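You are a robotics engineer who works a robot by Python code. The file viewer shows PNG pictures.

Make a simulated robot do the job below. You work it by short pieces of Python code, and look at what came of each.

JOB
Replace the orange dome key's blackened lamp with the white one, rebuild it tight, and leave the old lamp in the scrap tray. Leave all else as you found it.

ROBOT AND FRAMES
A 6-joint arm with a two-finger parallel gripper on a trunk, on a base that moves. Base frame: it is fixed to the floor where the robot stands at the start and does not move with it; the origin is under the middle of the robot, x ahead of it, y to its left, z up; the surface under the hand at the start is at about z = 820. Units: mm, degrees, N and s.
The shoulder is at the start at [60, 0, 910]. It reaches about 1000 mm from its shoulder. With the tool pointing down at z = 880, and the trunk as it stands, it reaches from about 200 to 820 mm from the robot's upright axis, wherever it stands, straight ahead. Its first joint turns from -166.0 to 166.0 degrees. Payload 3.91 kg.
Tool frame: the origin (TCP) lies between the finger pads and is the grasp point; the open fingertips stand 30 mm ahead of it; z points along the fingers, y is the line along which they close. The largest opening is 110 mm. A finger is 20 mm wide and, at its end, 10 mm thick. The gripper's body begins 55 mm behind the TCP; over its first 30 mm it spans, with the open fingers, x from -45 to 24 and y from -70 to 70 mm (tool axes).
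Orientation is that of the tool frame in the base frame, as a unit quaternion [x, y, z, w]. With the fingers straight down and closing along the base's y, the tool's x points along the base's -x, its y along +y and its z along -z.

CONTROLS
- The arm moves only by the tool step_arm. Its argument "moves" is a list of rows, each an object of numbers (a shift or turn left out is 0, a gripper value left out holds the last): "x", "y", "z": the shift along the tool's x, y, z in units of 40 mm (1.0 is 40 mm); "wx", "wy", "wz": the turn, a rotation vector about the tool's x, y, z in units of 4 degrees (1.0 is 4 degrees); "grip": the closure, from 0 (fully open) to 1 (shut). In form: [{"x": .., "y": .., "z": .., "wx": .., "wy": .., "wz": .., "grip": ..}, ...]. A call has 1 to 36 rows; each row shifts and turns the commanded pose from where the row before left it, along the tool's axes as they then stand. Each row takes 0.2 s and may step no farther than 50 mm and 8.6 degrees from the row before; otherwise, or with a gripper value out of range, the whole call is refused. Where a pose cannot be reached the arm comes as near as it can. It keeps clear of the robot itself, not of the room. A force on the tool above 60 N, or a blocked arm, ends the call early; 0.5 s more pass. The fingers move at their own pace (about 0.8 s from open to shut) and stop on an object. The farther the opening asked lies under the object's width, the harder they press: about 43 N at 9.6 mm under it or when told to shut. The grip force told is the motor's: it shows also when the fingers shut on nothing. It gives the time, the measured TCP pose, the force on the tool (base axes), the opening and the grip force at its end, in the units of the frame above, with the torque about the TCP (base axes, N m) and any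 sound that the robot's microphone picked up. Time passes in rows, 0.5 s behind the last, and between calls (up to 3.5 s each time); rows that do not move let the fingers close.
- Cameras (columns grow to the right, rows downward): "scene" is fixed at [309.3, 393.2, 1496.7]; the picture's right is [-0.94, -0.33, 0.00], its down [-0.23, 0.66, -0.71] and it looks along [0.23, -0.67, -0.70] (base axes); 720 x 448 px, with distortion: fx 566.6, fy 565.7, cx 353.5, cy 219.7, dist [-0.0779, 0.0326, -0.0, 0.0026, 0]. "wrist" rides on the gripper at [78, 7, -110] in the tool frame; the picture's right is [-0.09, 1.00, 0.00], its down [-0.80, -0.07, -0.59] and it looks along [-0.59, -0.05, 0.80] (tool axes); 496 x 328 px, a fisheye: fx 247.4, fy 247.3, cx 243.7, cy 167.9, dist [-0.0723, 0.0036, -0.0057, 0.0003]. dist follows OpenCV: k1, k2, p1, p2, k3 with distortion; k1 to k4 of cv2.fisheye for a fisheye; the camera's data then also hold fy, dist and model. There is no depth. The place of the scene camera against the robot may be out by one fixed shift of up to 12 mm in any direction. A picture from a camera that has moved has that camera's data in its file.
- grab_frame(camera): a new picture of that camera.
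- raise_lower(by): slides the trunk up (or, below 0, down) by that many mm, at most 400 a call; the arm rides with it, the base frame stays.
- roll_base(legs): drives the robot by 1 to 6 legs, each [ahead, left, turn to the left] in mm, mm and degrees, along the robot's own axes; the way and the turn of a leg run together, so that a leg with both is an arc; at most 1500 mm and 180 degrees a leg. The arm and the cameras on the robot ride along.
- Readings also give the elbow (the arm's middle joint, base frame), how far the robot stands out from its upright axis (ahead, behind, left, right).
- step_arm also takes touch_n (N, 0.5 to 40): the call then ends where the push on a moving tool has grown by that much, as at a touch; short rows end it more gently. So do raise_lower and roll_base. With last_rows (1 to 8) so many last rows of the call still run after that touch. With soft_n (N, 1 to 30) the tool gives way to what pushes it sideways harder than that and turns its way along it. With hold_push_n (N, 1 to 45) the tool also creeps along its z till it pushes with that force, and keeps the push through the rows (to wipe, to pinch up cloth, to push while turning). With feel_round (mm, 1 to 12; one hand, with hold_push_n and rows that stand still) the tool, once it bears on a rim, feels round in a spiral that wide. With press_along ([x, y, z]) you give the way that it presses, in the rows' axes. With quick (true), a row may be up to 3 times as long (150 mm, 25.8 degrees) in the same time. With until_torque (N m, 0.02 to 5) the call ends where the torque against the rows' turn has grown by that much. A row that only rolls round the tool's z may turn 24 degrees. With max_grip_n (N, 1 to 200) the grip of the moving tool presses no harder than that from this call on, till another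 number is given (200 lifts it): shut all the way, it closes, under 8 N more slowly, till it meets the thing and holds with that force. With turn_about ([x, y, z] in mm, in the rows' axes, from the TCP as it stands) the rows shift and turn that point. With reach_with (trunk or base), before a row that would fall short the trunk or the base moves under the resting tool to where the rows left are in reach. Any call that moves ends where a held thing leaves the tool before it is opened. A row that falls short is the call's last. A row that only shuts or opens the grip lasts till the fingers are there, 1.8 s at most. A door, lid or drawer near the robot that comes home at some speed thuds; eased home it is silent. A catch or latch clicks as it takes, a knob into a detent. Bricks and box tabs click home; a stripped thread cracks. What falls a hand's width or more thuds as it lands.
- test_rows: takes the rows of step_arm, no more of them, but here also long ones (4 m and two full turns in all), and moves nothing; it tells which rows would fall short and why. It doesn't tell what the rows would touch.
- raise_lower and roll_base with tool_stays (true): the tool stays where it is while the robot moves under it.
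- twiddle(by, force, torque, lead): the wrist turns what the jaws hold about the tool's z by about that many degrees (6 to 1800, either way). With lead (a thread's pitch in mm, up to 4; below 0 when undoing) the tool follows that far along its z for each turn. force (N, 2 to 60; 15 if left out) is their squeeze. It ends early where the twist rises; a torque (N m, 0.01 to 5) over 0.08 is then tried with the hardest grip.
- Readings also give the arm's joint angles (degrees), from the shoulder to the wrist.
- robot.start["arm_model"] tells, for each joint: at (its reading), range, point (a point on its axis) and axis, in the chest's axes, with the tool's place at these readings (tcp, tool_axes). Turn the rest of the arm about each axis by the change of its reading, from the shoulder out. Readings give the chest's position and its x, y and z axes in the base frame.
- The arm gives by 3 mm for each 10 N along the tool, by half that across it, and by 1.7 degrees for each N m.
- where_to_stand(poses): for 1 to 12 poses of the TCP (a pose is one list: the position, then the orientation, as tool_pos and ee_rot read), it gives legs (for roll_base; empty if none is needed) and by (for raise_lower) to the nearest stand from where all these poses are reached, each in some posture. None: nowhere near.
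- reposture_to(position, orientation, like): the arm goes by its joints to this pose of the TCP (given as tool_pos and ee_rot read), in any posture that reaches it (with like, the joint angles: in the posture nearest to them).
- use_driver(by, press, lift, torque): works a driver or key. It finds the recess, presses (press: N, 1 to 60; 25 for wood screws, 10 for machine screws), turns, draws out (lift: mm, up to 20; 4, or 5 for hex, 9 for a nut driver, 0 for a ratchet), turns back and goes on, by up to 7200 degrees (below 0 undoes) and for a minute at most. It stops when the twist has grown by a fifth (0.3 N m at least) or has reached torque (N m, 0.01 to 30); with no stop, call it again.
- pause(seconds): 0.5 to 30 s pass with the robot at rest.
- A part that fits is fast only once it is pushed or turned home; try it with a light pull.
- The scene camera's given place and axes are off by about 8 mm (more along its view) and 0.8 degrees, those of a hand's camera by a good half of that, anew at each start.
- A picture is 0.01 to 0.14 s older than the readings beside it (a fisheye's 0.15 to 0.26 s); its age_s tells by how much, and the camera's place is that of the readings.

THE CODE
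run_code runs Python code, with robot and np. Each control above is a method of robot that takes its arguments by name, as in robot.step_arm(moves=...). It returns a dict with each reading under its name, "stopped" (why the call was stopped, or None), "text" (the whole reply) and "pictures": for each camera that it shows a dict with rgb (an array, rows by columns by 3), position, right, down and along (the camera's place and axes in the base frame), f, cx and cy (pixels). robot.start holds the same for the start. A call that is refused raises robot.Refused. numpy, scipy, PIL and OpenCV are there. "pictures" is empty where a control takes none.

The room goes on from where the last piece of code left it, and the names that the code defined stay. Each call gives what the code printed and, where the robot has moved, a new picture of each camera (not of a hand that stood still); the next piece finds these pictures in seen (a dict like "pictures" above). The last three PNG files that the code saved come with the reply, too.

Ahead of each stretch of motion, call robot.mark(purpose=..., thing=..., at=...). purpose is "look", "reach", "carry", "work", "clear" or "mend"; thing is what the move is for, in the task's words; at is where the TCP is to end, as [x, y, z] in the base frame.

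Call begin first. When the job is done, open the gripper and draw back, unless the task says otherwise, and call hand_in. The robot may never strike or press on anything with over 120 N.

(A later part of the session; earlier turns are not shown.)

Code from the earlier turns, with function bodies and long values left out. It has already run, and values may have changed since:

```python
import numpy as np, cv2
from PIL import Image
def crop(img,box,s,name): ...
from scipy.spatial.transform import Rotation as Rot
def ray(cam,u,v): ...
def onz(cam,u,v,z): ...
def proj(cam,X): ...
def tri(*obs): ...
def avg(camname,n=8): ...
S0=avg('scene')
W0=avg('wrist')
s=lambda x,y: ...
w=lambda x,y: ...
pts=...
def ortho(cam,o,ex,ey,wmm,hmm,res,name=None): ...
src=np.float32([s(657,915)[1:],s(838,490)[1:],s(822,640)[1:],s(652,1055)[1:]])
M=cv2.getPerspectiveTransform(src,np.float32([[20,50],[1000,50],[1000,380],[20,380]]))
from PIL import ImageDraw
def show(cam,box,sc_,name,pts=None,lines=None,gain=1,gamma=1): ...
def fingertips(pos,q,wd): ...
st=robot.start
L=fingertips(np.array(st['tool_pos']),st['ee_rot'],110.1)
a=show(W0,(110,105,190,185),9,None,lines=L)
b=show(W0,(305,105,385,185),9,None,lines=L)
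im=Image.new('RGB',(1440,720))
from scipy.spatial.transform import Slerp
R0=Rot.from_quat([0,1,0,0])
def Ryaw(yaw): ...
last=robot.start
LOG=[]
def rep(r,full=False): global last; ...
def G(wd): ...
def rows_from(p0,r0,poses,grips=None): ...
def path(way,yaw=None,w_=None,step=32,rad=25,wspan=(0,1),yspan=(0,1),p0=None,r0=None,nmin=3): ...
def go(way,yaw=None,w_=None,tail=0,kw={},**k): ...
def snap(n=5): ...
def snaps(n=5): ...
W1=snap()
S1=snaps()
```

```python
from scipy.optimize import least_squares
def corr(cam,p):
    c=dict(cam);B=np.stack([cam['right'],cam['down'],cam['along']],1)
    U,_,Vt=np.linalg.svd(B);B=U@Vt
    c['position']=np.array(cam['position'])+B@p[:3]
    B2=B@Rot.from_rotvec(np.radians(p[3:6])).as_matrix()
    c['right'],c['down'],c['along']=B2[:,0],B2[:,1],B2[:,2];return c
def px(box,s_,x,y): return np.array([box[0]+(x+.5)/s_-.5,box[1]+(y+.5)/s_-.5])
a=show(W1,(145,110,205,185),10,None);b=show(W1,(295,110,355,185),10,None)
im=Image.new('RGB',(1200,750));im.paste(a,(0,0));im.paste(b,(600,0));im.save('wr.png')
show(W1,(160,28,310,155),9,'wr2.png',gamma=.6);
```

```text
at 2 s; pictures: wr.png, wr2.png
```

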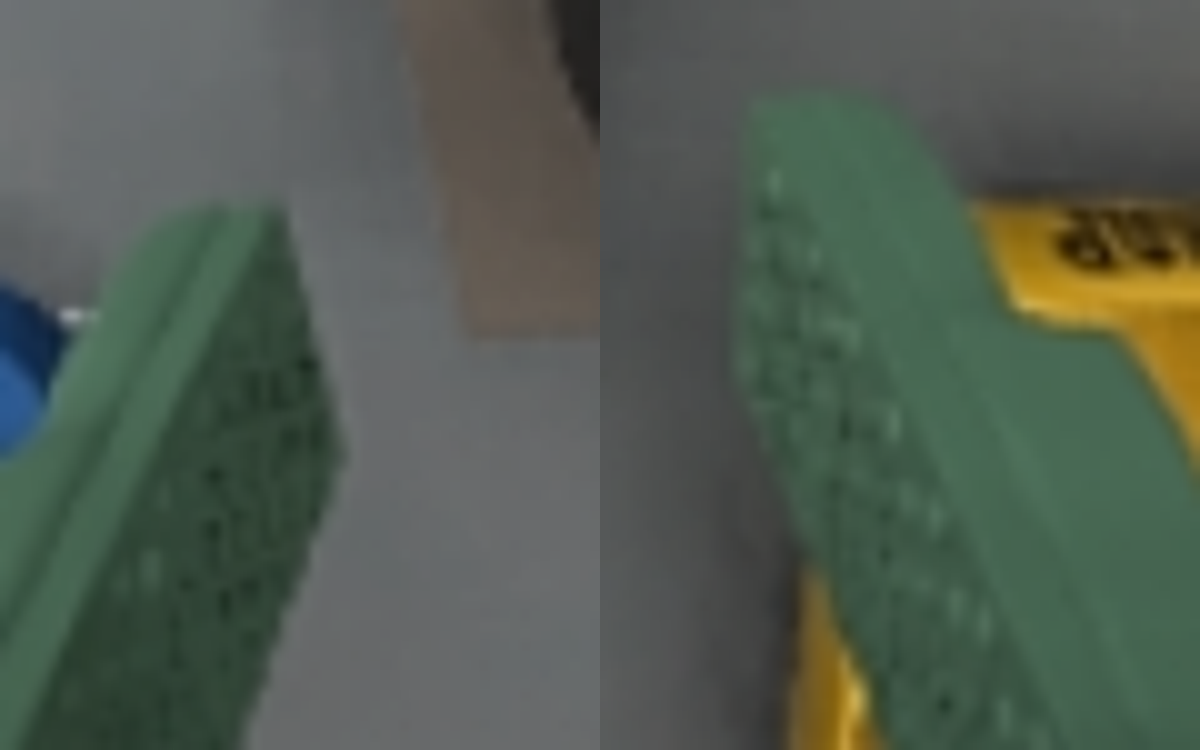

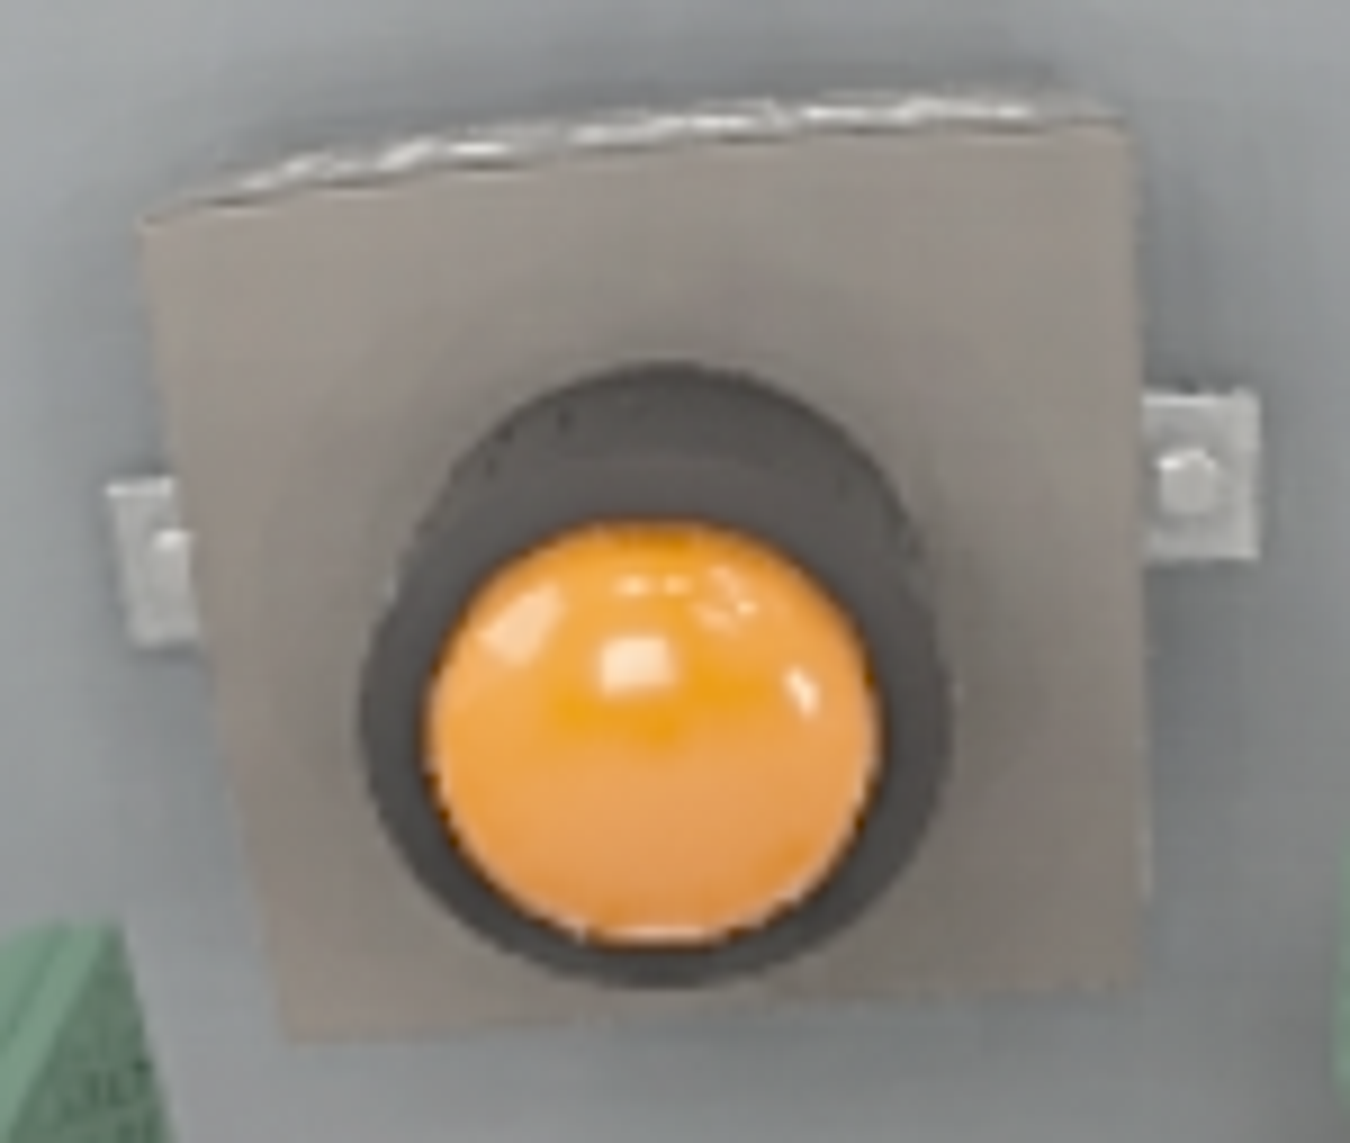

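```python
# observations: (cam, kind, key, pixel)
OB=[]
def add(cam,box,s_,d):
    for k,(x,y) in d.items(): OB.append((cam,k,px(box,s_,x,y)))
add(S0,(280,180),8,{'b--':(838,490),'b-+':(657,915),'b++':(88,750),'b+-':(310,350),'scr':(347,1018),'hs':(300,275),'t-+':(652,1055),'t++':(97,900)})
add(W0,(110,25),7,{'b--':(472,208),'b-+':(1068,135),'b++':(1100,672),'b+-':(560,716),'scr':(1130,352),'hs':(373,753)})
add(W1,(160,28),9,{'b--':(140,224),'b-+':(1133,126),'b++':(1143,985),'b+-':(286,1043),'scr':(1188,482)})
add(W0,(110,105),9,{'f+-':(405,250),'f--':(468,465)}); add(W0,(305,105),9,{'f++':(220,135),'f-+':(200,368)})
add(W1,(145,110),10,{'f+-':(283,203),'f--':(347,455)}); add(W1,(295,110),10,{'f++':(148,95),'f-+':(132,368)})
add(S0,(295,110),9,{'f+-':(668,420),'o++':(372,975),'o-+':(226,942)})
add(S1,(270,130),6,{'f+-':(538,374),'o++':(400,652),'o-+':(311,632)})
names=['cx','cy','a','zb','yaw','zt','sx','sy','hx','hy','fw','fz','fo']
def world(cam,k,v):
    sg=lambda c:1 if c=='+' else -1
    if k[0] in 'bt':
        o=Rot.from_euler('z',v['yaw'],degrees=True).apply([sg(k[1])*v['a'],sg(k[2])*v['a'],0])
        return o+[v['cx'],v['cy'],v['zb'] if k[0]=='b' else v['zt']]
    if k=='scr': return np.array([v['sx'],v['sy'],v['zt']+3])
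    if k=='hs': return np.array([v['hx'],v['hy'],v['zt']+3])
    if k[0] in 'fo':
        return cam['tp']+Rot.from_quat(cam['q']).apply([sg(k[1])*v['fw'],sg(k[2])*(cam['w']/2+v['fo']+(9 if k[0]=='o' else 0)),v['fz']])
def res(x):
    v=dict(zip(names,x[12:]));r=[]
    for cam,k,p in OB:
        c=corr(cam,x[:6] if cam['model']=='fisheye' else x[6:12])
        r+=list((proj(c,world(cam,k,v))[0]-p)/(.4 if k[0] not in 'ot' else .8))
    r+=list(x[:3]/3)+list(x[3:6]/.35)+list(x[6:9]/8)+list(x[9:12]/.5)+[(v['zt']-820)/4,(v['fw']-10)/.7,(v['fz']-30)/.7,v['fo']/.7]
    return np.array(r)
x0=np.r_[np.zeros(12),500,-130,55,865,0,820,500,-65,580,-250,10,30,0]
o=least_squares(res,x0);X=o.x;sd=np.sqrt(np.diag(np.linalg.inv(o.jac.T@o.jac)))
print(X[:6].round(2),X[6:12].round(2));print({n:(round(a,1),round(b,1)) for n,a,b in zip(names,X[12:],sd[12:])});print(o.cost,res(X).round(1))
PW=X[:6].copy();PS=X[6:12].copy();V=dict(zip(names,X[12:]))
def C(cam): return corr(cam,PW if cam['model']=='fisheye' else PS)
def circ(x,y,z,r,n=60):
    t=np.linspace(0,2*np.pi,n);return np.stack([x+r*np.cos(t),y+r*np.sin(t),z+0*t],1)
L=[circ(V['cx'],V['cy'],V['zb'],29),circ(V['cx'],V['cy'],V['zb']+40,29)]
show(C(W1),(160,28,310,155),8,'wr2.png',gamma=.6,lines=L);show(C(S0),(280,200,400,330),8,'key.png',gamma=.6,lines=L);
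```

```text
[ 2.38 -0.82  5.13 -0.16 -0.03 -0.34] [-2.2   7.75 -3.48 -0.05  1.   -0.61]
{'cx': (np.float64(499.8), np.float64(0.6)), 'cy': (np.float64(-129.7), np.float64(0.5)), 'a': (np.float64(54.7), np.float64(0.3)), 'zb': (np.float64(861.8), np.float64(1.4)), 'yaw': (np.float64(-0.3), np.float64(0.2)), 'zt': (np.float64(818.3), np.float64(1.7)), 'sx': (np.float64(499.8), np.float64(0.8)), 'sy': (np.float64(-62.6), np.float64(0.7)), 'hx': (np.float64(579.5), np.float64(1.2)), 'hy': (np.float64(-244.6), np.float64(1.3)), 'fw': (np.float64(9.8), np.float64(0.1)), 'fz': (np.float64(29.7), np.float64(0.7)), 'fo': (np.float64(1.1), np.float64(0.4))}
54.929486111463916 [ 0.1 -0.1  0.3 -0.4 -0.7 -0.  -0.7  0.3  0.3  0.7  1.4 -1.3 -0.2  1.
  0.4 -0.1 -0.9 -2.  -0.   0.4 -1.2 -0.4  0.4 -1.1 -0.4  1.   1.6  0.7
 -0.4 -0.4 -0.7  0.8  0.4  0.7  1.6  0.7 -0.  -0.4 -2.8 -1.7 -2.1 -0.
 -2.3 -2.3 -3.  -1.3  2.2  0.8  2.3  0.9  2.4  2.6  2.6  0.7 -1.2  0.3
  0.4 -0.3  0.8 -0.7  0.   0.3 -0.6  0.4  0.1 -0.1  0.8 -0.3  1.7 -0.5
 -0.1 -1.  -0.3  1.  -0.4 -0.1  2.  -1.2 -0.4 -0.3 -0.5  1.6]
at 2 s; pictures: wr2.png, key.png
```

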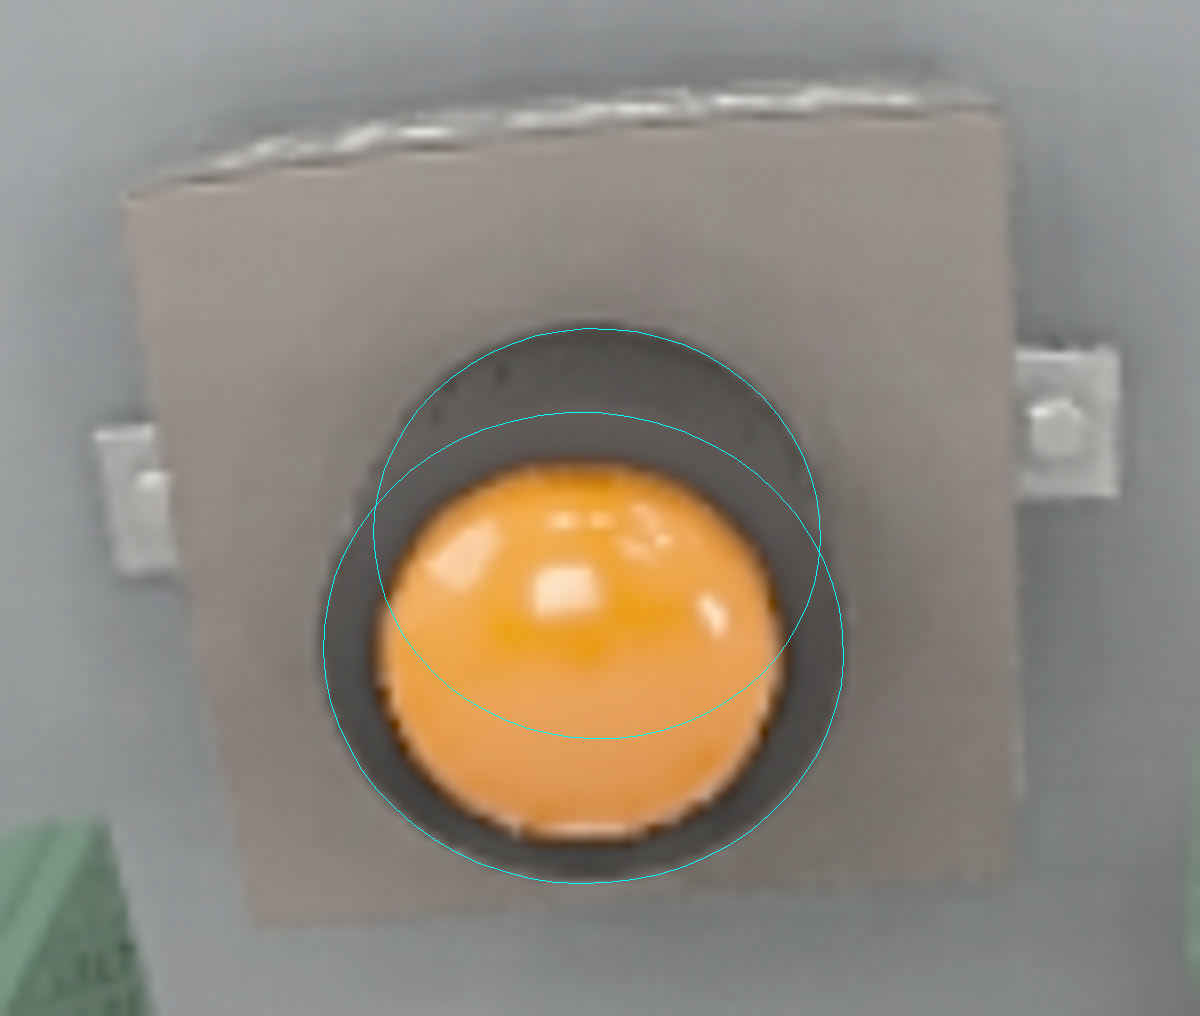

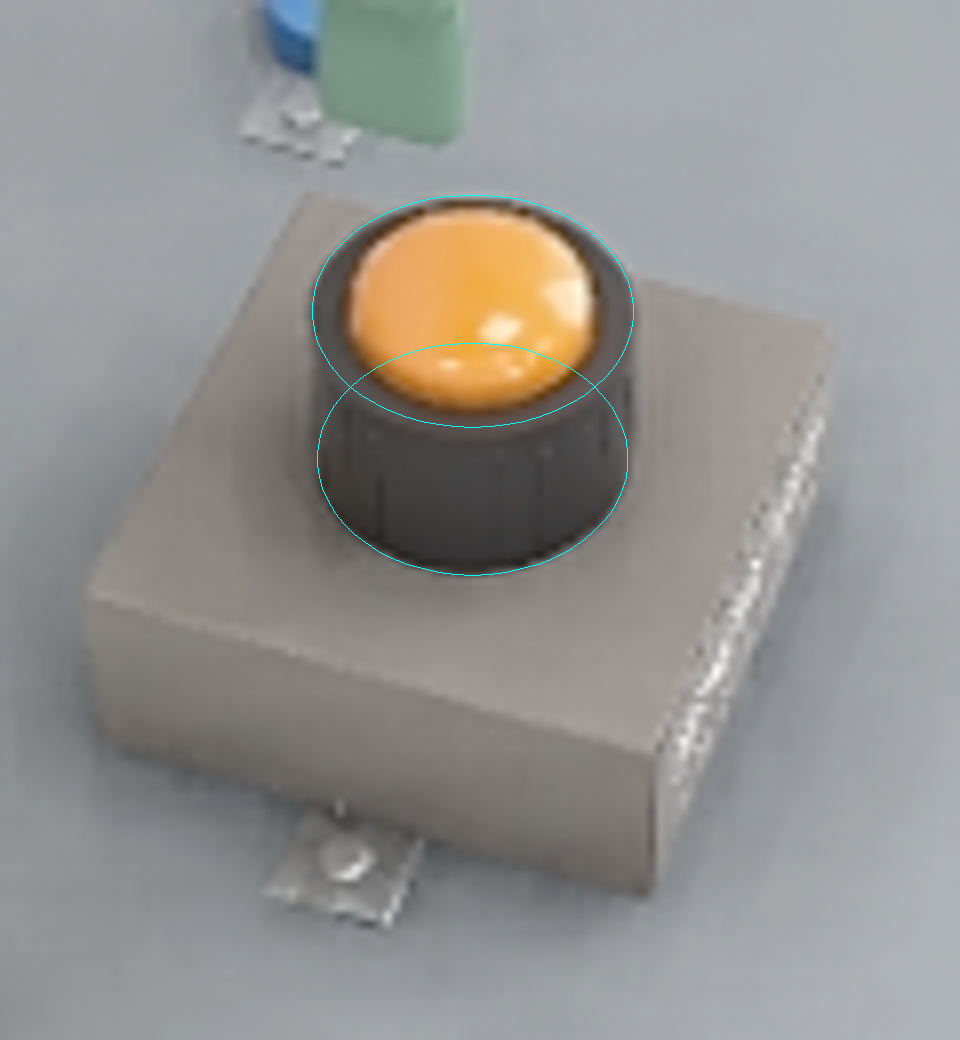

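```python
robot.mark(purpose='reach',thing="the dome key's black ring",at=[500,-130,901])
go([(499.8,-129.7,965),(499.8,-129.7,901)],-150,76,yspan=(0,.9))
W2=snap();S2=snaps()
L=[circ(V['cx'],V['cy'],V['zb'],29.5),circ(V['cx'],V['cy'],V['zb']+40,29.5)]
show(C(W2),(100,20,400,230),4,'wr.png',gamma=.6,lines=L);show(S2,(270,130,410,330),6,'key.png');
```

```text
t 7.8 pos [499.0, -130.6, 903.2] rpy [ 3.0000e-02  1.1000e-01 -1.4987e+02] F [0.2, 0.0, -0.3] M [0.01, -0.03, -0.02] w 76.1 gf 0.1 j7 141.5 stop None
   {"joints allow a turn about the tool's z of": [30.0, -310.0]}
at 8 s; pictures: scene, wrist, wr.png, key.png
```

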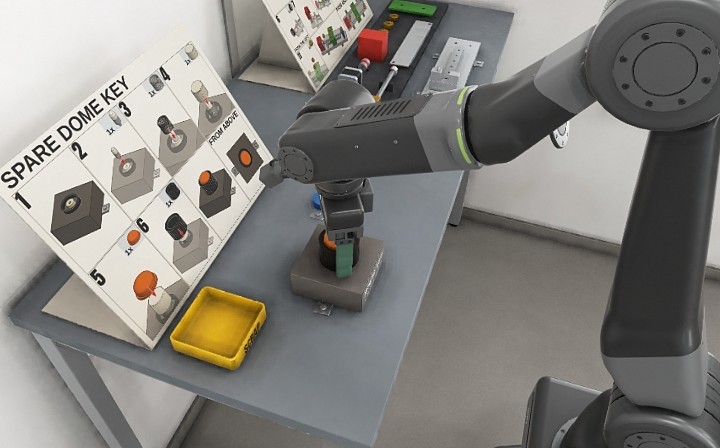

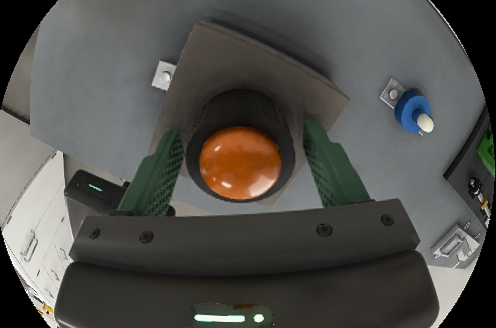

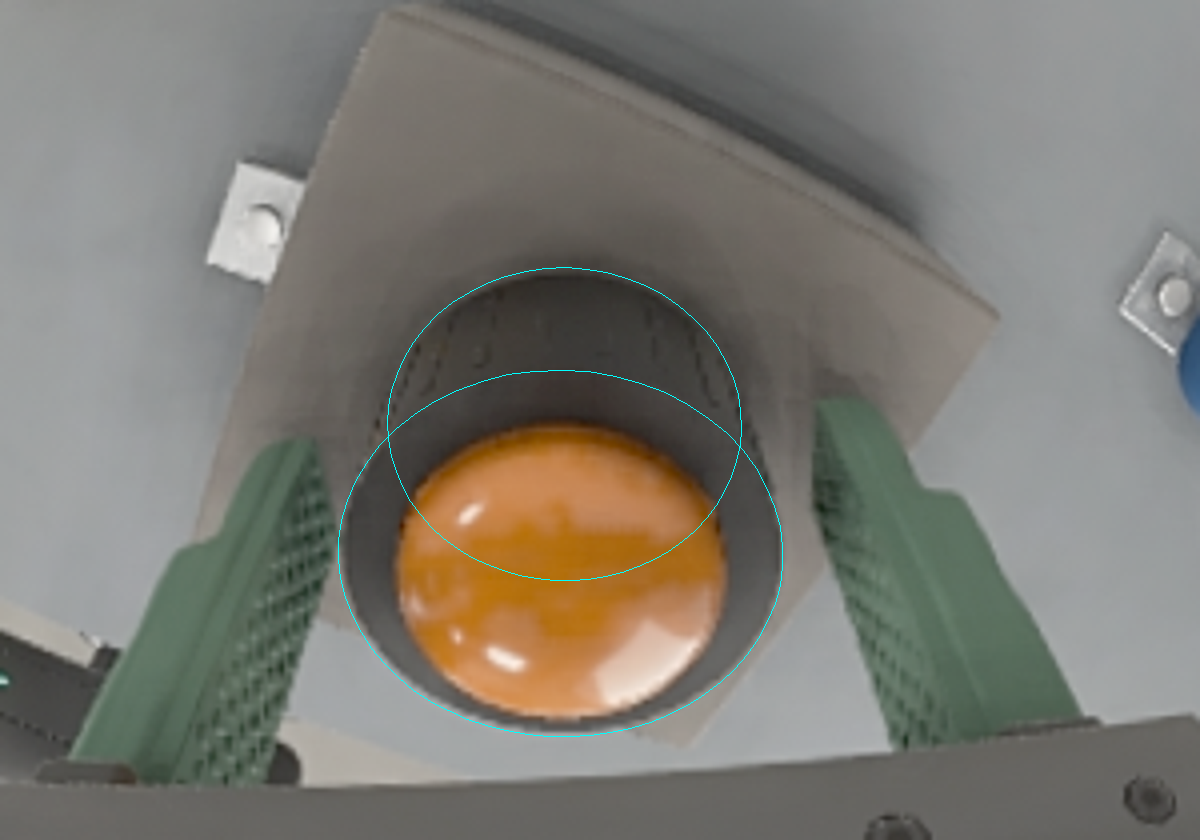

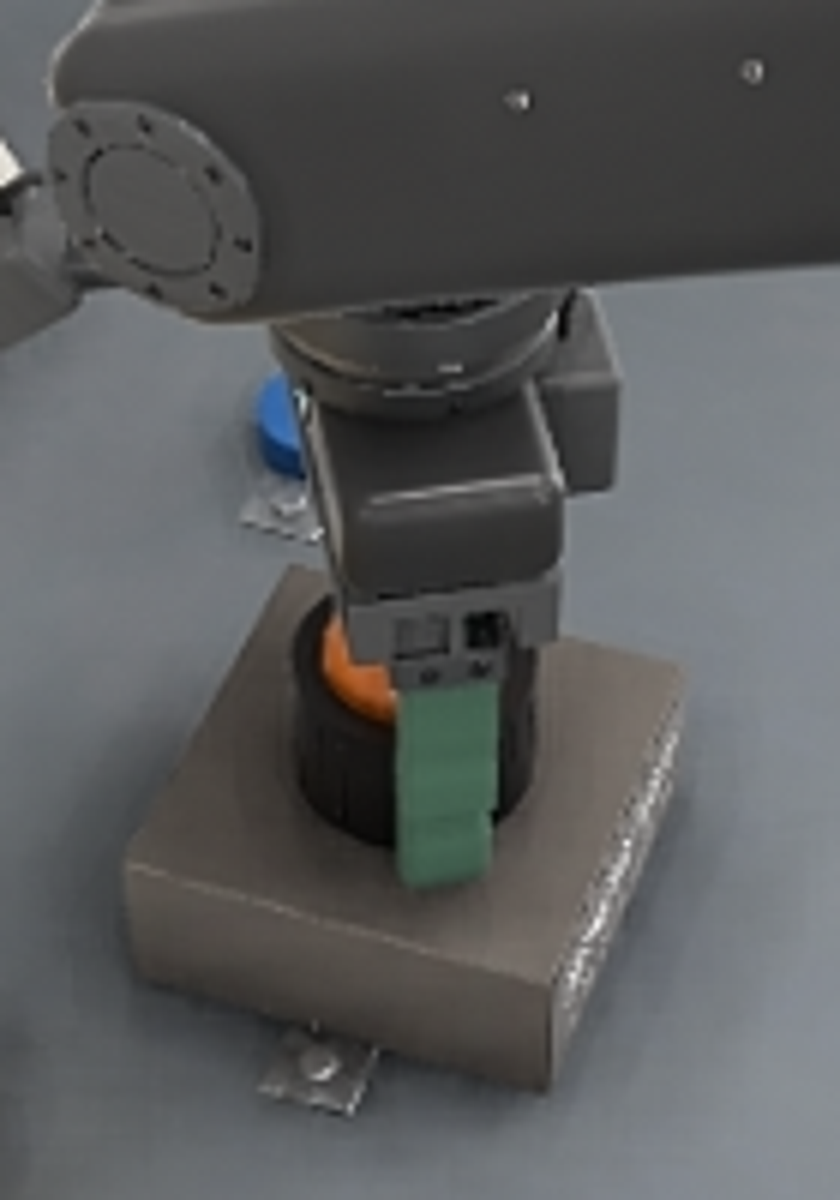

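```python
print(last['text'])
show(W2,(365,65,455,150),10,'wr.png',gamma=.8)
a=show(W2,(145,110,205,185),10,None,gamma=.6);b=show(W2,(285,100,355,175),10,None,gamma=.6)
im=Image.new('RGB',(1300,750));im.paste(a,(0,0));im.paste(b,(600,0));im.save('wr2.png')
show(W2,(140,10,360,215),6,'wr3.png',gamma=.6);
```

```text
t: 7.8
tool_pos: [499.0, -130.6, 903.2]
ee_rot: [0.966, 0.26, 0.001, 0.0]
wrist_force: [0.2, 0.0, -0.3]
moment: [0.01, -0.03, -0.02]
width: 76.1
gripper_force: 0.1
joint angles: [8.3, 27.4, 0.0, 89.2, 0.1, 63.3, 141.5]
elbow: [211.8, -22.4, 1313.3]
joints allow a turn about the tool's z of: [30.0, -310.0]
trunk travel left (down, up): [-325.0, 215.0]
robot x, y, heading: [0.6, -1.2, 0.0]
stands out: [597.0, 280.0, 280.0, 280.0]
chest position: [1.2, -0.8, 910.2]
chest axes: [[1.0, 0.0, -0.001], [0.0, 1.0, 0.0003], [0.001, -0.0003, 1.0]]
at 8 s; pictures: wr.png, wr2.png, wr3.png
```

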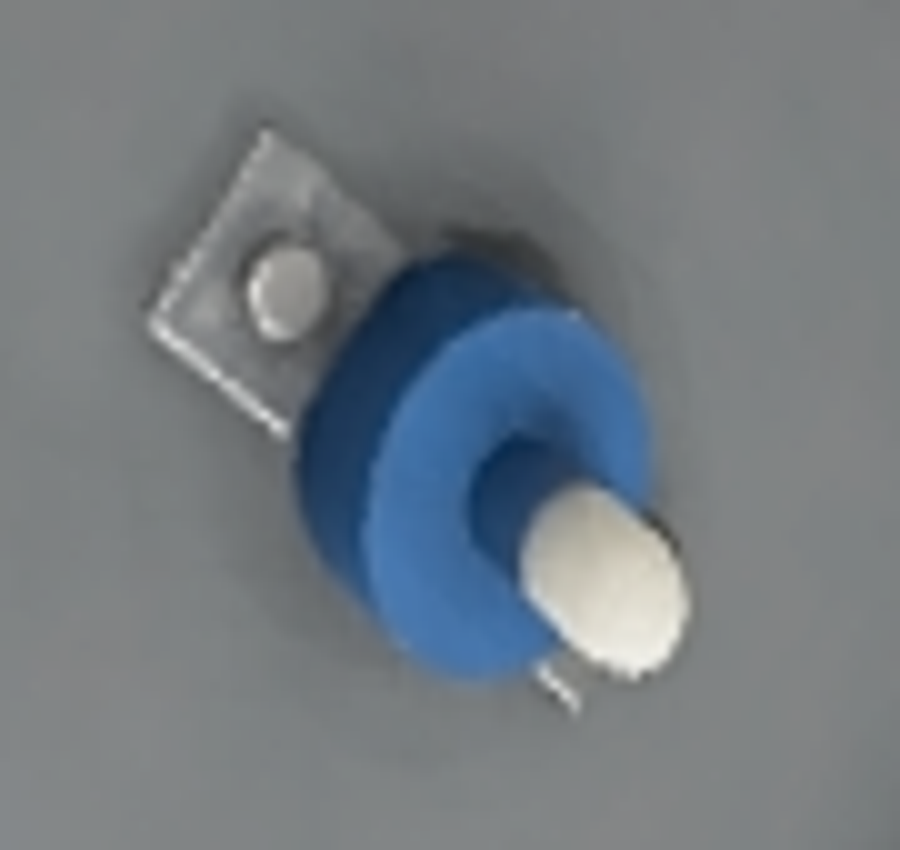

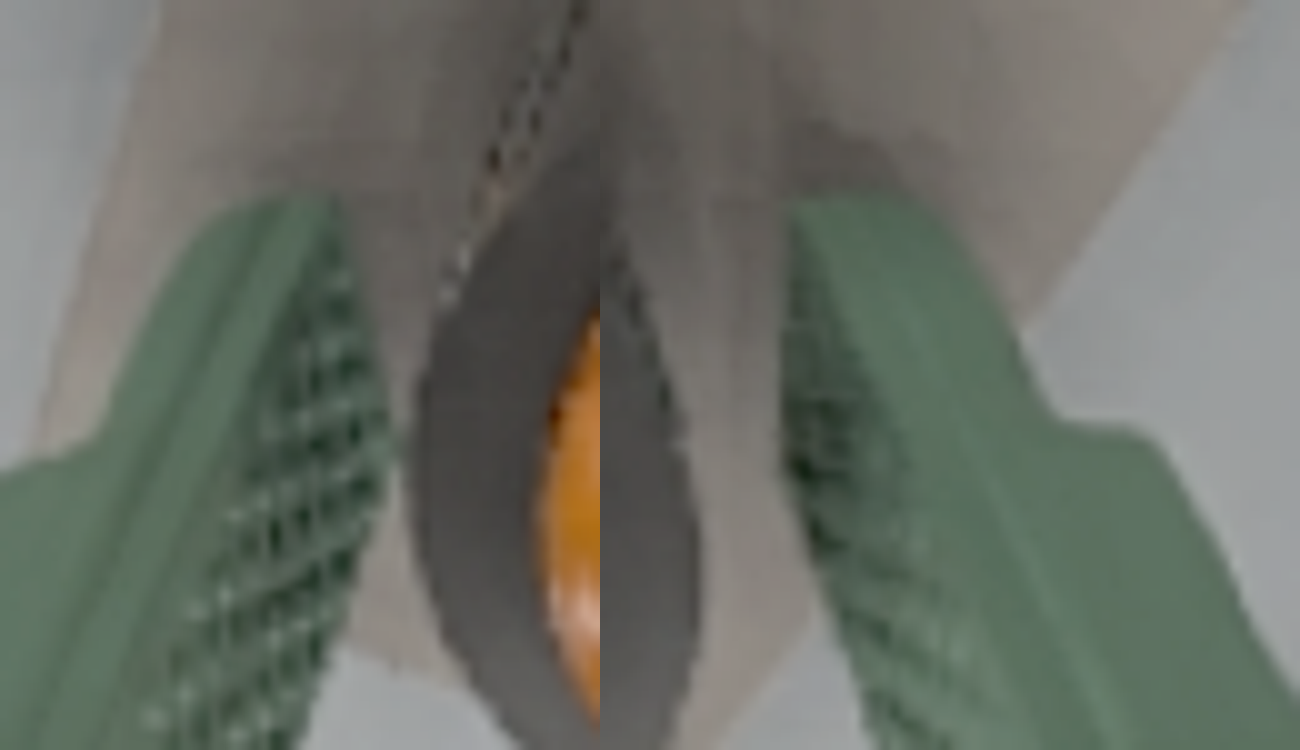

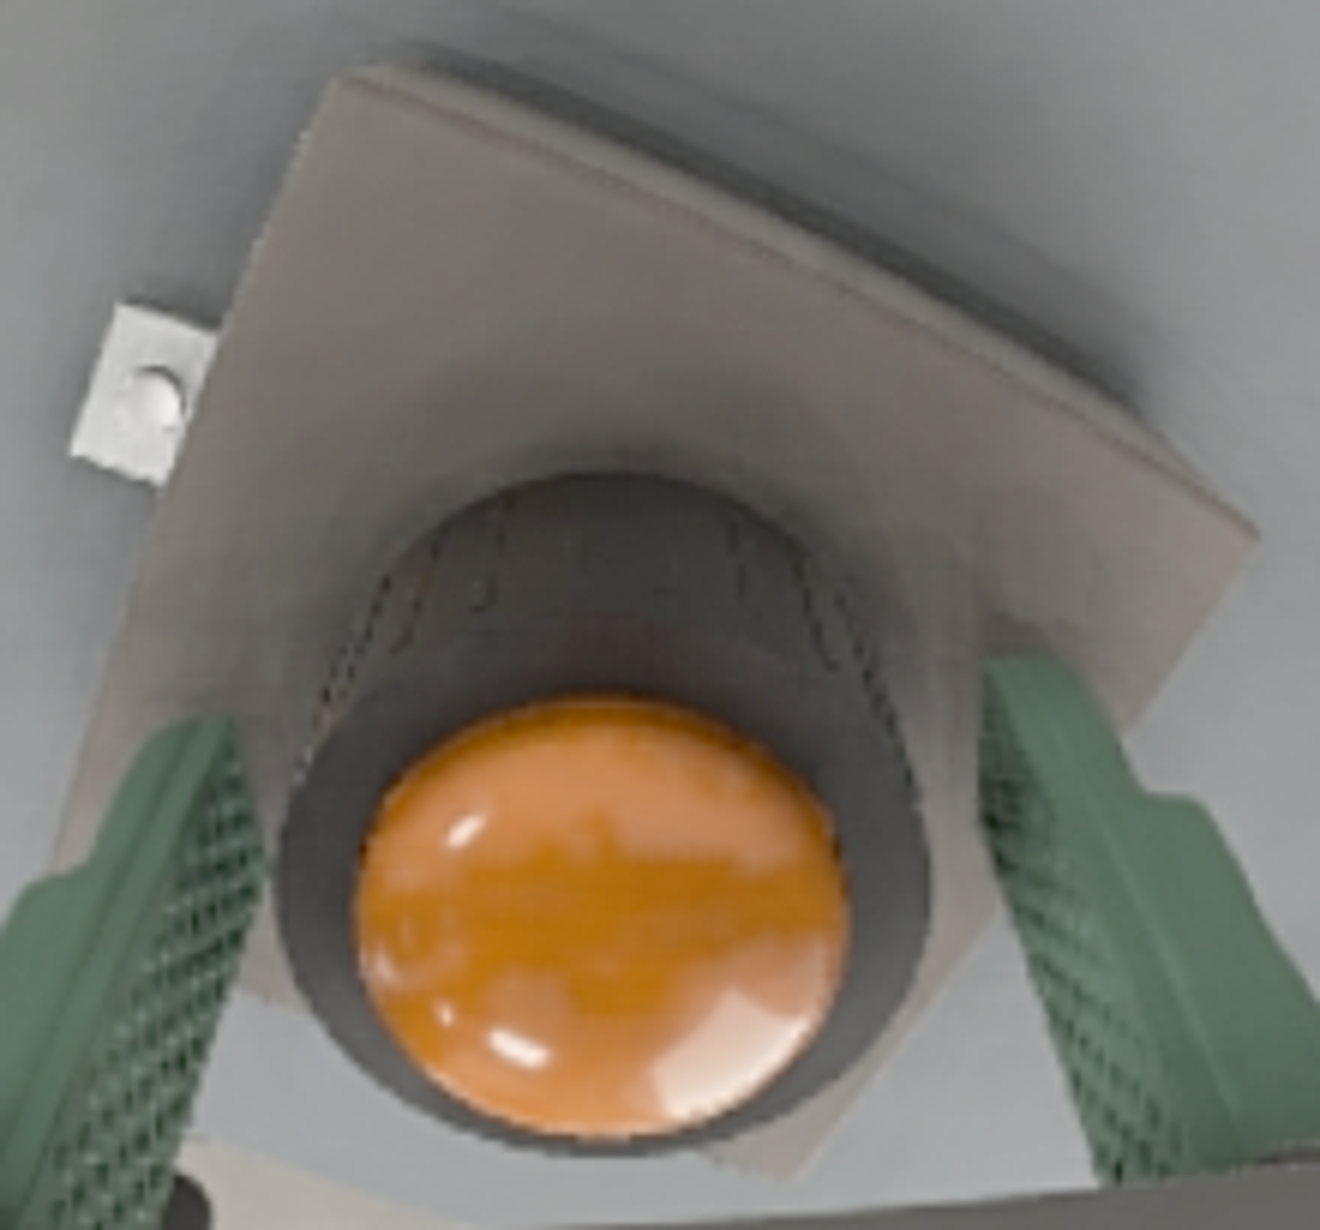

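```python
add(W2,(140,10),6,{'b++':(337,78),'b+-':(1260,541),'b--':(790,1186),'scr':(153,398)})
add(W2,(365,65),10,{'hs':(288,292)})
add(W2,(145,110),10,{'f+-':(335,195),'f--':(397,447)}); add(W2,(285,100),10,{'f++':(192,200),'f-+':(180,467)})
VIEWS=[W0,W1,W2]
def shift(cam,d):
    c=dict(cam);c['position']=np.array(cam['position'])+d;c['tp']=cam['tp']+d;return c
def res(x):
    v=dict(zip(names,x[12:25]));r=[];D=x[25:].reshape(-1,3)
    for cam,k,p in OB:
        for i,wv in enumerate(VIEWS):
            if cam is wv: cam=shift(cam,D[i]);break
        c=corr(cam,x[:6] if cam['model']=='fisheye' else x[6:12])
        r+=list((proj(c,world(cam,k,v))[0]-p)/(.4 if k[0] not in 'ot' else .8))
    r+=list(x[:3]/3)+list(x[3:6]/.35)+list(x[6:9]/8)+list(x[9:12]/.5)+[(v['zt']-820)/4,(v['fw']-10)/.7,(v['fz']-30)/.7,v['fo']/3]+list(D.ravel()/.5)
    return np.array(r)
o=least_squares(res,np.r_[X[:25],np.zeros(9)]);X=o.x;sd=np.sqrt(np.diag(np.linalg.inv(o.jac.T@o.jac)))
print(X[:6].round(2),sd[:6].round(2),X[6:12].round(2));print({n:(round(float(a),1),round(float(b),1)) for n,a,b in zip(names,X[12:],sd[12:])});print(X[25:].reshape(-1,3).round(2));print(o.cost,res(X).round(1))
PW=X[:6].copy();PS=X[6:12].copy();V=dict(zip(names,X[12:]))
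```

```text
[ 2.17 -0.5   3.71 -0.24  0.04 -0.33] [0.45 0.58 1.05 0.16 0.15 0.08] [-2.79 10.38 -3.43  0.16  1.05 -0.55]
{'cx': (499.5, 0.4), 'cy': (-129.5, 0.4), 'a': (54.6, 0.3), 'zb': (863.2, 1.0), 'yaw': (-0.3, 0.1), 'zt': (819.3, 1.2), 'sx': (500.0, 0.4), 'sy': (-62.2, 0.5), 'hx': (579.5, 0.7), 'hy': (-245.0, 0.9), 'fw': (9.8, 0.1), 'fz': (29.7, 0.7), 'fo': (1.5, 0.3)}
[[-0.12 -0.05 -0.21]
 [ 0.19  0.15 -0.1 ]
 [ 0.22  0.24  0.01]]
82.96268588739322 [ 0.3 -0.3  0.5 -1.  -0.5 -0.5 -0.5  0.3 -0.2  1.2  1.2 -1.2 -0.1  1.
  0.5  0.  -0.5 -2.   0.2  0.9 -1.4 -0.3  0.4 -1.3  0.1  1.6  1.   0.9
 -0.3 -0.9 -0.7  0.9 -0.1  0.4  1.3  0.1  0.1 -0.2 -2.2 -3.1 -1.6 -1.6
 -2.7 -3.5 -3.3 -2.9  2.3 -0.6  2.3 -0.7  2.5  1.3  2.7 -0.9 -1.1  0.2
  0.3 -0.1  0.7 -0.6  0.2  0.5 -0.7  0.8 -0.1  0.3 -0.6 -0.4  0.3 -0.6
  0.3  0.1  0.4  0.8 -0.3 -0.1 -0.7  2.6 -0.5  3.4  0.4  2.9  0.4  3.
  0.7 -0.2  1.2 -0.7  0.1 -0.9 -0.3  1.3 -0.4  0.3  2.1 -1.1 -0.2 -0.3
 -0.4  0.5 -0.2 -0.1 -0.4  0.4  0.3 -0.2  0.4  0.5  0. ]
at 8 s; pictures: none, as the robot has not moved
```

```python
for c in VIEWS:
    R=Rot.from_quat(c['q']).as_matrix()
    print((R.T@(c['position']-c['tp'])).round(2),(R.T@c['right']).round(4),(R.T@c['down']).round(4),(R.T@c['along']).round(4))
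for i in range(3):
    r=robot.grab_frame(camera='wrist');print({k:v for k,v in r.items() if k not in('pictures',)}, r['pictures']['wrist']['position'])
```

```text
[  78.5    6.8 -110.2] [-8.750e-02  9.961e-01 -5.000e-04] [-0.8006 -0.0707 -0.5949] [-0.5927 -0.0516  0.8038]
[  79.22    5.6  -110.14] [-8.790e-02  9.961e-01 -3.000e-04] [-0.8005 -0.0707 -0.5952] [-0.5929 -0.0521  0.8036]
[  78.94    6.44 -108.54] [-8.860e-02  9.961e-01  5.000e-04] [-0.8009 -0.0709 -0.5946] [-0.5923 -0.053   0.8041]
{'stopped': None, 'text': 'taken', 'taken': ''} [ 570.3  -96.6 1011.9]
{'stopped': None, 'text': 'taken', 'taken': ''} [ 570.3  -96.6 1011.9]
{'stopped': None, 'text': 'taken', 'taken': ''} [ 570.3  -96.6 1011.9]
at 8 s; pictures: none, as the robot has not moved
```

```python
def camR(c):
    B=np.stack([c['right'],c['down'],c['along']],1);U,_,Vt=np.linalg.svd(B);return U@Vt
BM=R0.as_matrix().T@camR(W0); TM=np.array([78.4,6.8,-110.0])
def tool_of(c):
    R=camR(c)@BM.T; return np.array(c['position'])-R@TM,Rot.from_matrix(R)
cmd=np.array([479.3,-102.1,1067.9]);cmds=[cmd.copy()]
cmd=cmd+np.array([492,-120,1000])-W0['tp'];cmds.append(cmd.copy())
cmd=cmd+np.array([499.8,-129.7,901])-W1['tp'];cmds.append(cmd.copy())
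for c,k in zip(VIEWS,cmds):
    p,r=tool_of(c);print(p.round(2),c['tp'],k.round(2),(r*R0.inv()).as_euler('xyz',degrees=True).round(2))
```

```text
[ 479.2 -102.1 1068.1] [ 479.3 -102.1 1067.9] [ 479.3 -102.1 1067.9] [0. 0. 0.]
[ 490.31 -120.66  998.87] [ 491.1 -119.4  998.7] [ 492. -120. 1000.] [-0.02  0.1  -0.02]
[ 499.25 -129.81  901.71] [ 499.  -130.6  903.2] [ 500.7 -130.3  902.3] [-3.0000e-02  1.4000e-01 -1.4993e+02]
at 8 s; pictures: none, as the robot has not moved
```

```python
for c,s_ in((W0,S0),(W1,S1),(W2,S2)):
    p,r=tool_of(c)
    for k in(c,s_): k['tp']=p;k['q']=r.as_quat()
o=least_squares(res,X);X=o.x;sd=np.sqrt(np.diag(np.linalg.inv(o.jac.T@o.jac)))
print(X[:6].round(2),sd[:6].round(2),X[6:12].round(2));print({n:(round(float(a),1),round(float(b),1)) for n,a,b in zip(names,X[12:],sd[12:])});print(X[25:].reshape(-1,3).round(2));print(o.cost,res(X).round(1))
PW=X[:6].copy();PS=X[6:12].copy();V=dict(zip(names,X[12:]))
L=[circ(V['cx'],V['cy'],V['zb'],29.2),circ(V['cx'],V['cy'],V['zb']+38.5,29.2)]
show(C(W2),(160,70,330,215),7,'wr3.png',gamma=.6,lines=L);
```

```text
[ 0.89 -1.35  3.78 -0.34  0.24 -0.28] [0.45 0.58 1.04 0.16 0.15 0.08] [-1.73  8.89 -4.18  0.07  1.   -0.55]
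{'cx': (499.3, 0.4), 'cy': (-129.4, 0.4), 'a': (54.6, 0.3), 'zb': (863.2, 1.0), 'yaw': (-0.3, 0.1), 'zt': (819.3, 1.2), 'sx': (499.8, 0.4), 'sy': (-62.2, 0.5), 'hx': (579.4, 0.7), 'hy': (-244.9, 0.9), 'fw': (9.8, 0.1), 'fz': (29.7, 0.7), 'fo': (1.5, 0.3)}
[[-0.18 -0.04 -0.16]
 [ 0.26  0.4  -0.04]
 [-0.09 -0.39  0.16]]
27.54539875229989 [-0.1 -0.2  0.3 -0.9 -0.4 -0.2 -0.6  0.6 -0.4  1.2  1.1 -1.2 -0.2  1.
  0.6  0.1 -0.5 -2.   0.5  0.8 -1.2 -0.4  0.4 -1.2 -0.   1.5  0.6  1.
 -0.3 -0.8 -0.4  0.9  0.1  0.2  1.4  0.2  0.  -0.2 -0.4 -0.9  0.1  0.7
  0.1 -1.2 -0.9 -0.7 -0.6 -0.3 -0.5 -0.2  0.6  1.3  0.7 -0.7 -1.8  0.6
 -0.1  0.1  0.3 -0.3  1.5 -0.4  0.1  0.3  0.7 -0.2 -0.3 -0.1  0.5 -0.3
  0.5  0.2  0.3  0.9 -0.5 -0.2  0.5  0.1  0.4  0.7 -0.4  0.6 -0.4  0.3
  0.3 -0.5  1.3 -1.   0.7 -0.8 -0.2  1.1 -0.5  0.1  2.  -1.1 -0.2 -0.3
 -0.4  0.5 -0.4 -0.1 -0.3  0.5  0.8 -0.1 -0.2 -0.8  0.3]
at 8 s; pictures: wr3.png
```

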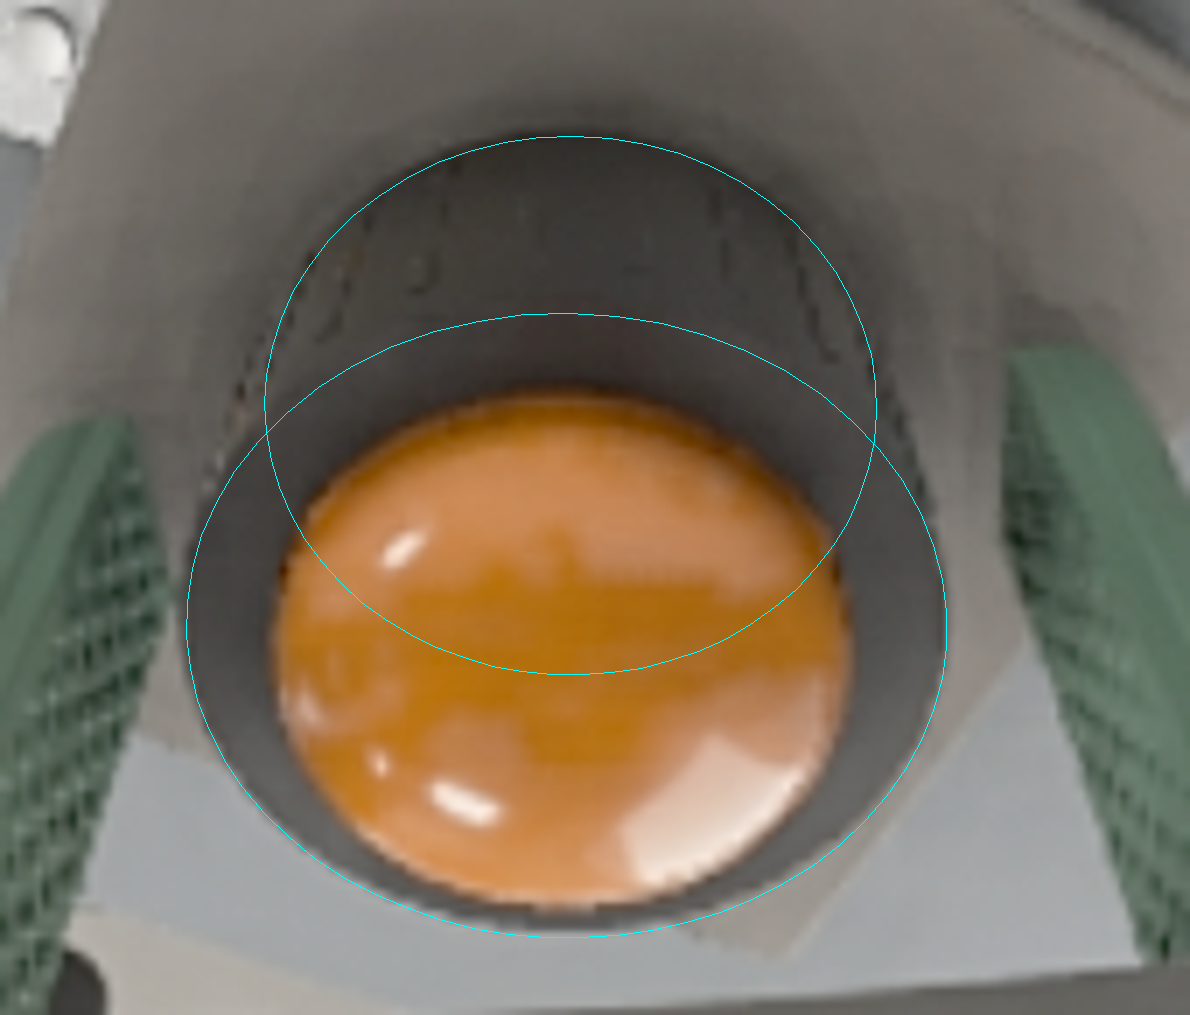

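```python
def cur():
    c=robot.grab_frame(camera='wrist')['pictures']['wrist'];return tool_of(c)
_rep=rep
def rep(r,full=False):
    global last
    p,q=cur(); r['raw_pos']=r['tool_pos']
    last=r; r['tool_pos']=p.round(2).tolist(); r['ee_rot']=q.as_quat().tolist(); LOG.append({k:v for k,v in r.items() if k!='pictures'})
    e=(q*R0.inv()).as_euler('xyz',degrees=True).round(2)
    print('t',r['t'],'pos',r['tool_pos'],'raw',r['raw_pos'],'rpy',e.tolist(),'F',r['wrist_force'],'M',r['moment'],'w',r['width'],'gf',r['gripper_force'],'j7',r['joint angles'][-1],'stop',r['stopped'])
    std={'raw_pos','stopped','text','t','tool_pos','ee_rot','wrist_force','moment','width','gripper_force','joint angles','elbow','trunk travel left (down, up)','robot x, y, heading','stands out','chest position','chest axes','pictures',"joints allow a turn about the tool's z of"}
    ex={k:v for k,v in r.items() if k not in std}
    if ex: print('  ',ex)
    if full: print(r['text'])
    return r
def grip(g,**kw): return rep(robot.step_arm(moves=[{'grip':float(g)}],**kw))
def turn(deg,per=8,dz=0,tail=0,**kw):
    # deg>0: anticlockwise seen from above; dz>0: up
    n=int(np.ceil(abs(deg)/per));rows=[{'wz':-deg/n/4,'z':-dz/n/40} if dz else {'wz':-deg/n/4} for i in range(n)]+[{'x':0.}]*tail
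    return rep(robot.step_arm(moves=rows,**kw))
robot.mark(purpose='work',thing="unscrew the dome key's black ring",at=[499.3,-129.6,905])
grip(1)
Wg=snap()
turn(1.5,1.5);turn(2,2);turn(4,2)
```

```text
t 9.2 pos [499.53, -128.73, 902.7] raw [499.2, -129.6, 903.4] rpy [-0.32, 0.03, -150.01] F [-2.8, 1.1, 1.5] M [0.01, -0.04, 0.02] w 58.4 gf 42.9 j7 141.6 stop None
   {'mean force': [-1.7, 1.06, 0.64]}
t 9.7 pos [499.66, -129.98, 901.94] raw [499.2, -129.6, 903.4] rpy [-0.2, 0.06, -149.07] F [-2.0, 1.3, 0.4] M [-0.09, 0.15, -0.24] w 58.4 gf 43.2 j7 140.6 stop None
t 10.1 pos [499.21, -130.44, 902.39] raw [499.2, -129.6, 903.4] rpy [-0.29, 0.03, -147.13] F [-2.7, 1.6, 1.5] M [0.05, 0.03, -0.31] w 58.4 gf 43.5 j7 138.7 stop None
t 10.7 pos [499.51, -130.55, 902.87] raw [499.2, -129.6, 903.5] rpy [-0.29, 0.05, -143.18] F [-3.6, 0.8, 2.2] M [0.01, -0.04, -0.29] w 58.4 gf 42.8 j7 134.7 stop None
at 11 s; pictures: scene, wrist
```

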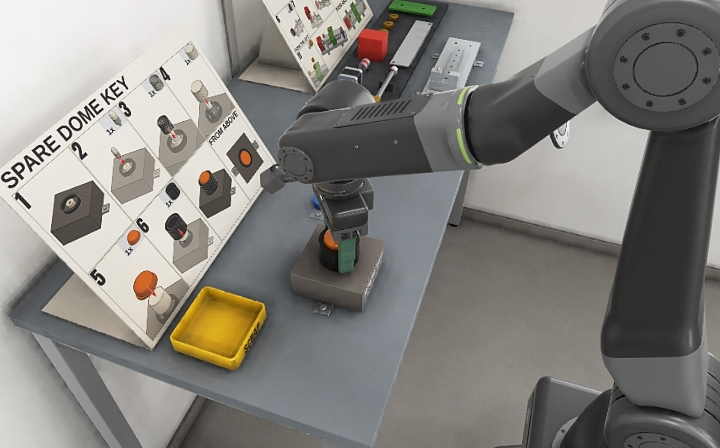

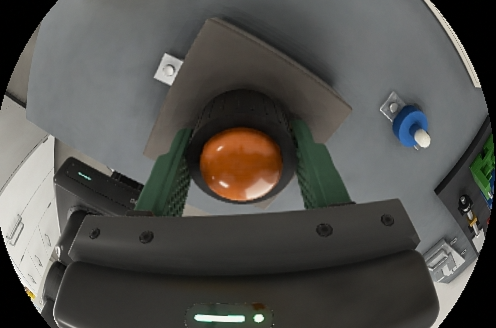

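```python
CMD=dict(p=np.array([500.7,-130.3,902.3]),r=Ryaw(-142.5))
def run(rows,**kw):
    r=robot.step_arm(moves=rows,**kw)
    p,q=CMD['p'].copy(),CMD['r']
    for w_ in rows:
        p=p+q.apply(np.array([w_.get('x',0),w_.get('y',0),w_.get('z',0)])*40)
        q=q*Rot.from_rotvec(np.radians(np.array([w_.get('wx',0),w_.get('wy',0),w_.get('wz',0)])*4))
    CMD['p'],CMD['r']=p,q
    rep(r);print('   cmd',p.round(2),(q*R0.inv()).as_euler('xyz',degrees=True).round(2).tolist(), '(STALE)' if r['stopped'] else '')
    return r
def turn(deg,per=8,dz=0,tail=0,**kw):
    n=int(np.ceil(abs(deg)/per));rows=[{'wz':-deg/n/4,'z':-dz/n/40} if dz else {'wz':-deg/n/4} for i in range(n)]+[{'x':0.}]*tail
    return run(rows,**kw)
def go(way,yaw=None,w_=None,tail=0,kw={},**k):
    return run(path(way,yaw,w_,p0=CMD['p'],r0=CMD['r'],**k)+[{'x':0.}]*tail,**kw)
turn(52.5,8,dz=.5,until_torque=.6)
if not last['stopped']:
    turn(90,8.3,dz=.7,until_torque=.6)
W3=snap();S3=snaps()
```

```text
t 12.4 pos [499.23, -130.48, 901.95] raw [499.1, -129.5, 903.8] rpy [-0.24, 0.13, -89.72] F [-2.8, 0.1, 0.6] M [0.03, 0.29, -0.02] w 58.4 gf 42.8 j7 81.5 stop None
   cmd [ 500.7 -130.3  902.8] [0.0, 0.0, -90.0] 
t 14.9 pos [499.26, -129.96, 902.85] raw [498.5, -129.7, 903.6] rpy [-0.29, 0.21, -0.22] F [-3.2, 1.8, 0.0] M [-0.16, 0.22, -0.03] w 58.4 gf 42.5 j7 -7.8 stop None
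   cmd [ 500.7 -130.3  903.5] [0.0, 0.0, 0.0]
at 15 s; pictures: scene, wrist
```

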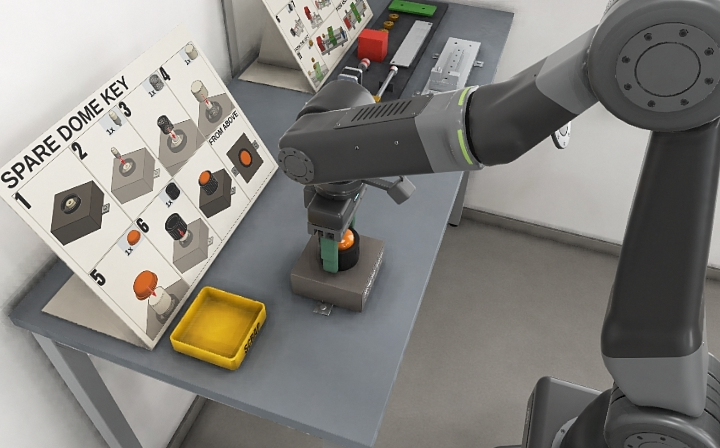

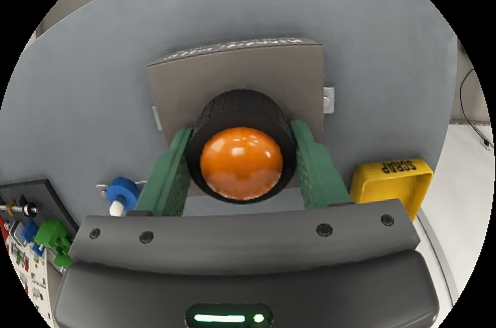

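```python
W3=snap(10)
a=ortho(C(W3),(444.7,-70,868),(0,-1,0),(0,0,-1),120,52,9)
b=show(W3,(140,28,330,75),6,None).rotate(180)
im=Image.new('RGB',(1140,760));im.paste(Image.fromarray(a),(0,0));im.paste(b,(0,470));im.save('front.png')
```

```text
at 15 s; pictures: front.png
```

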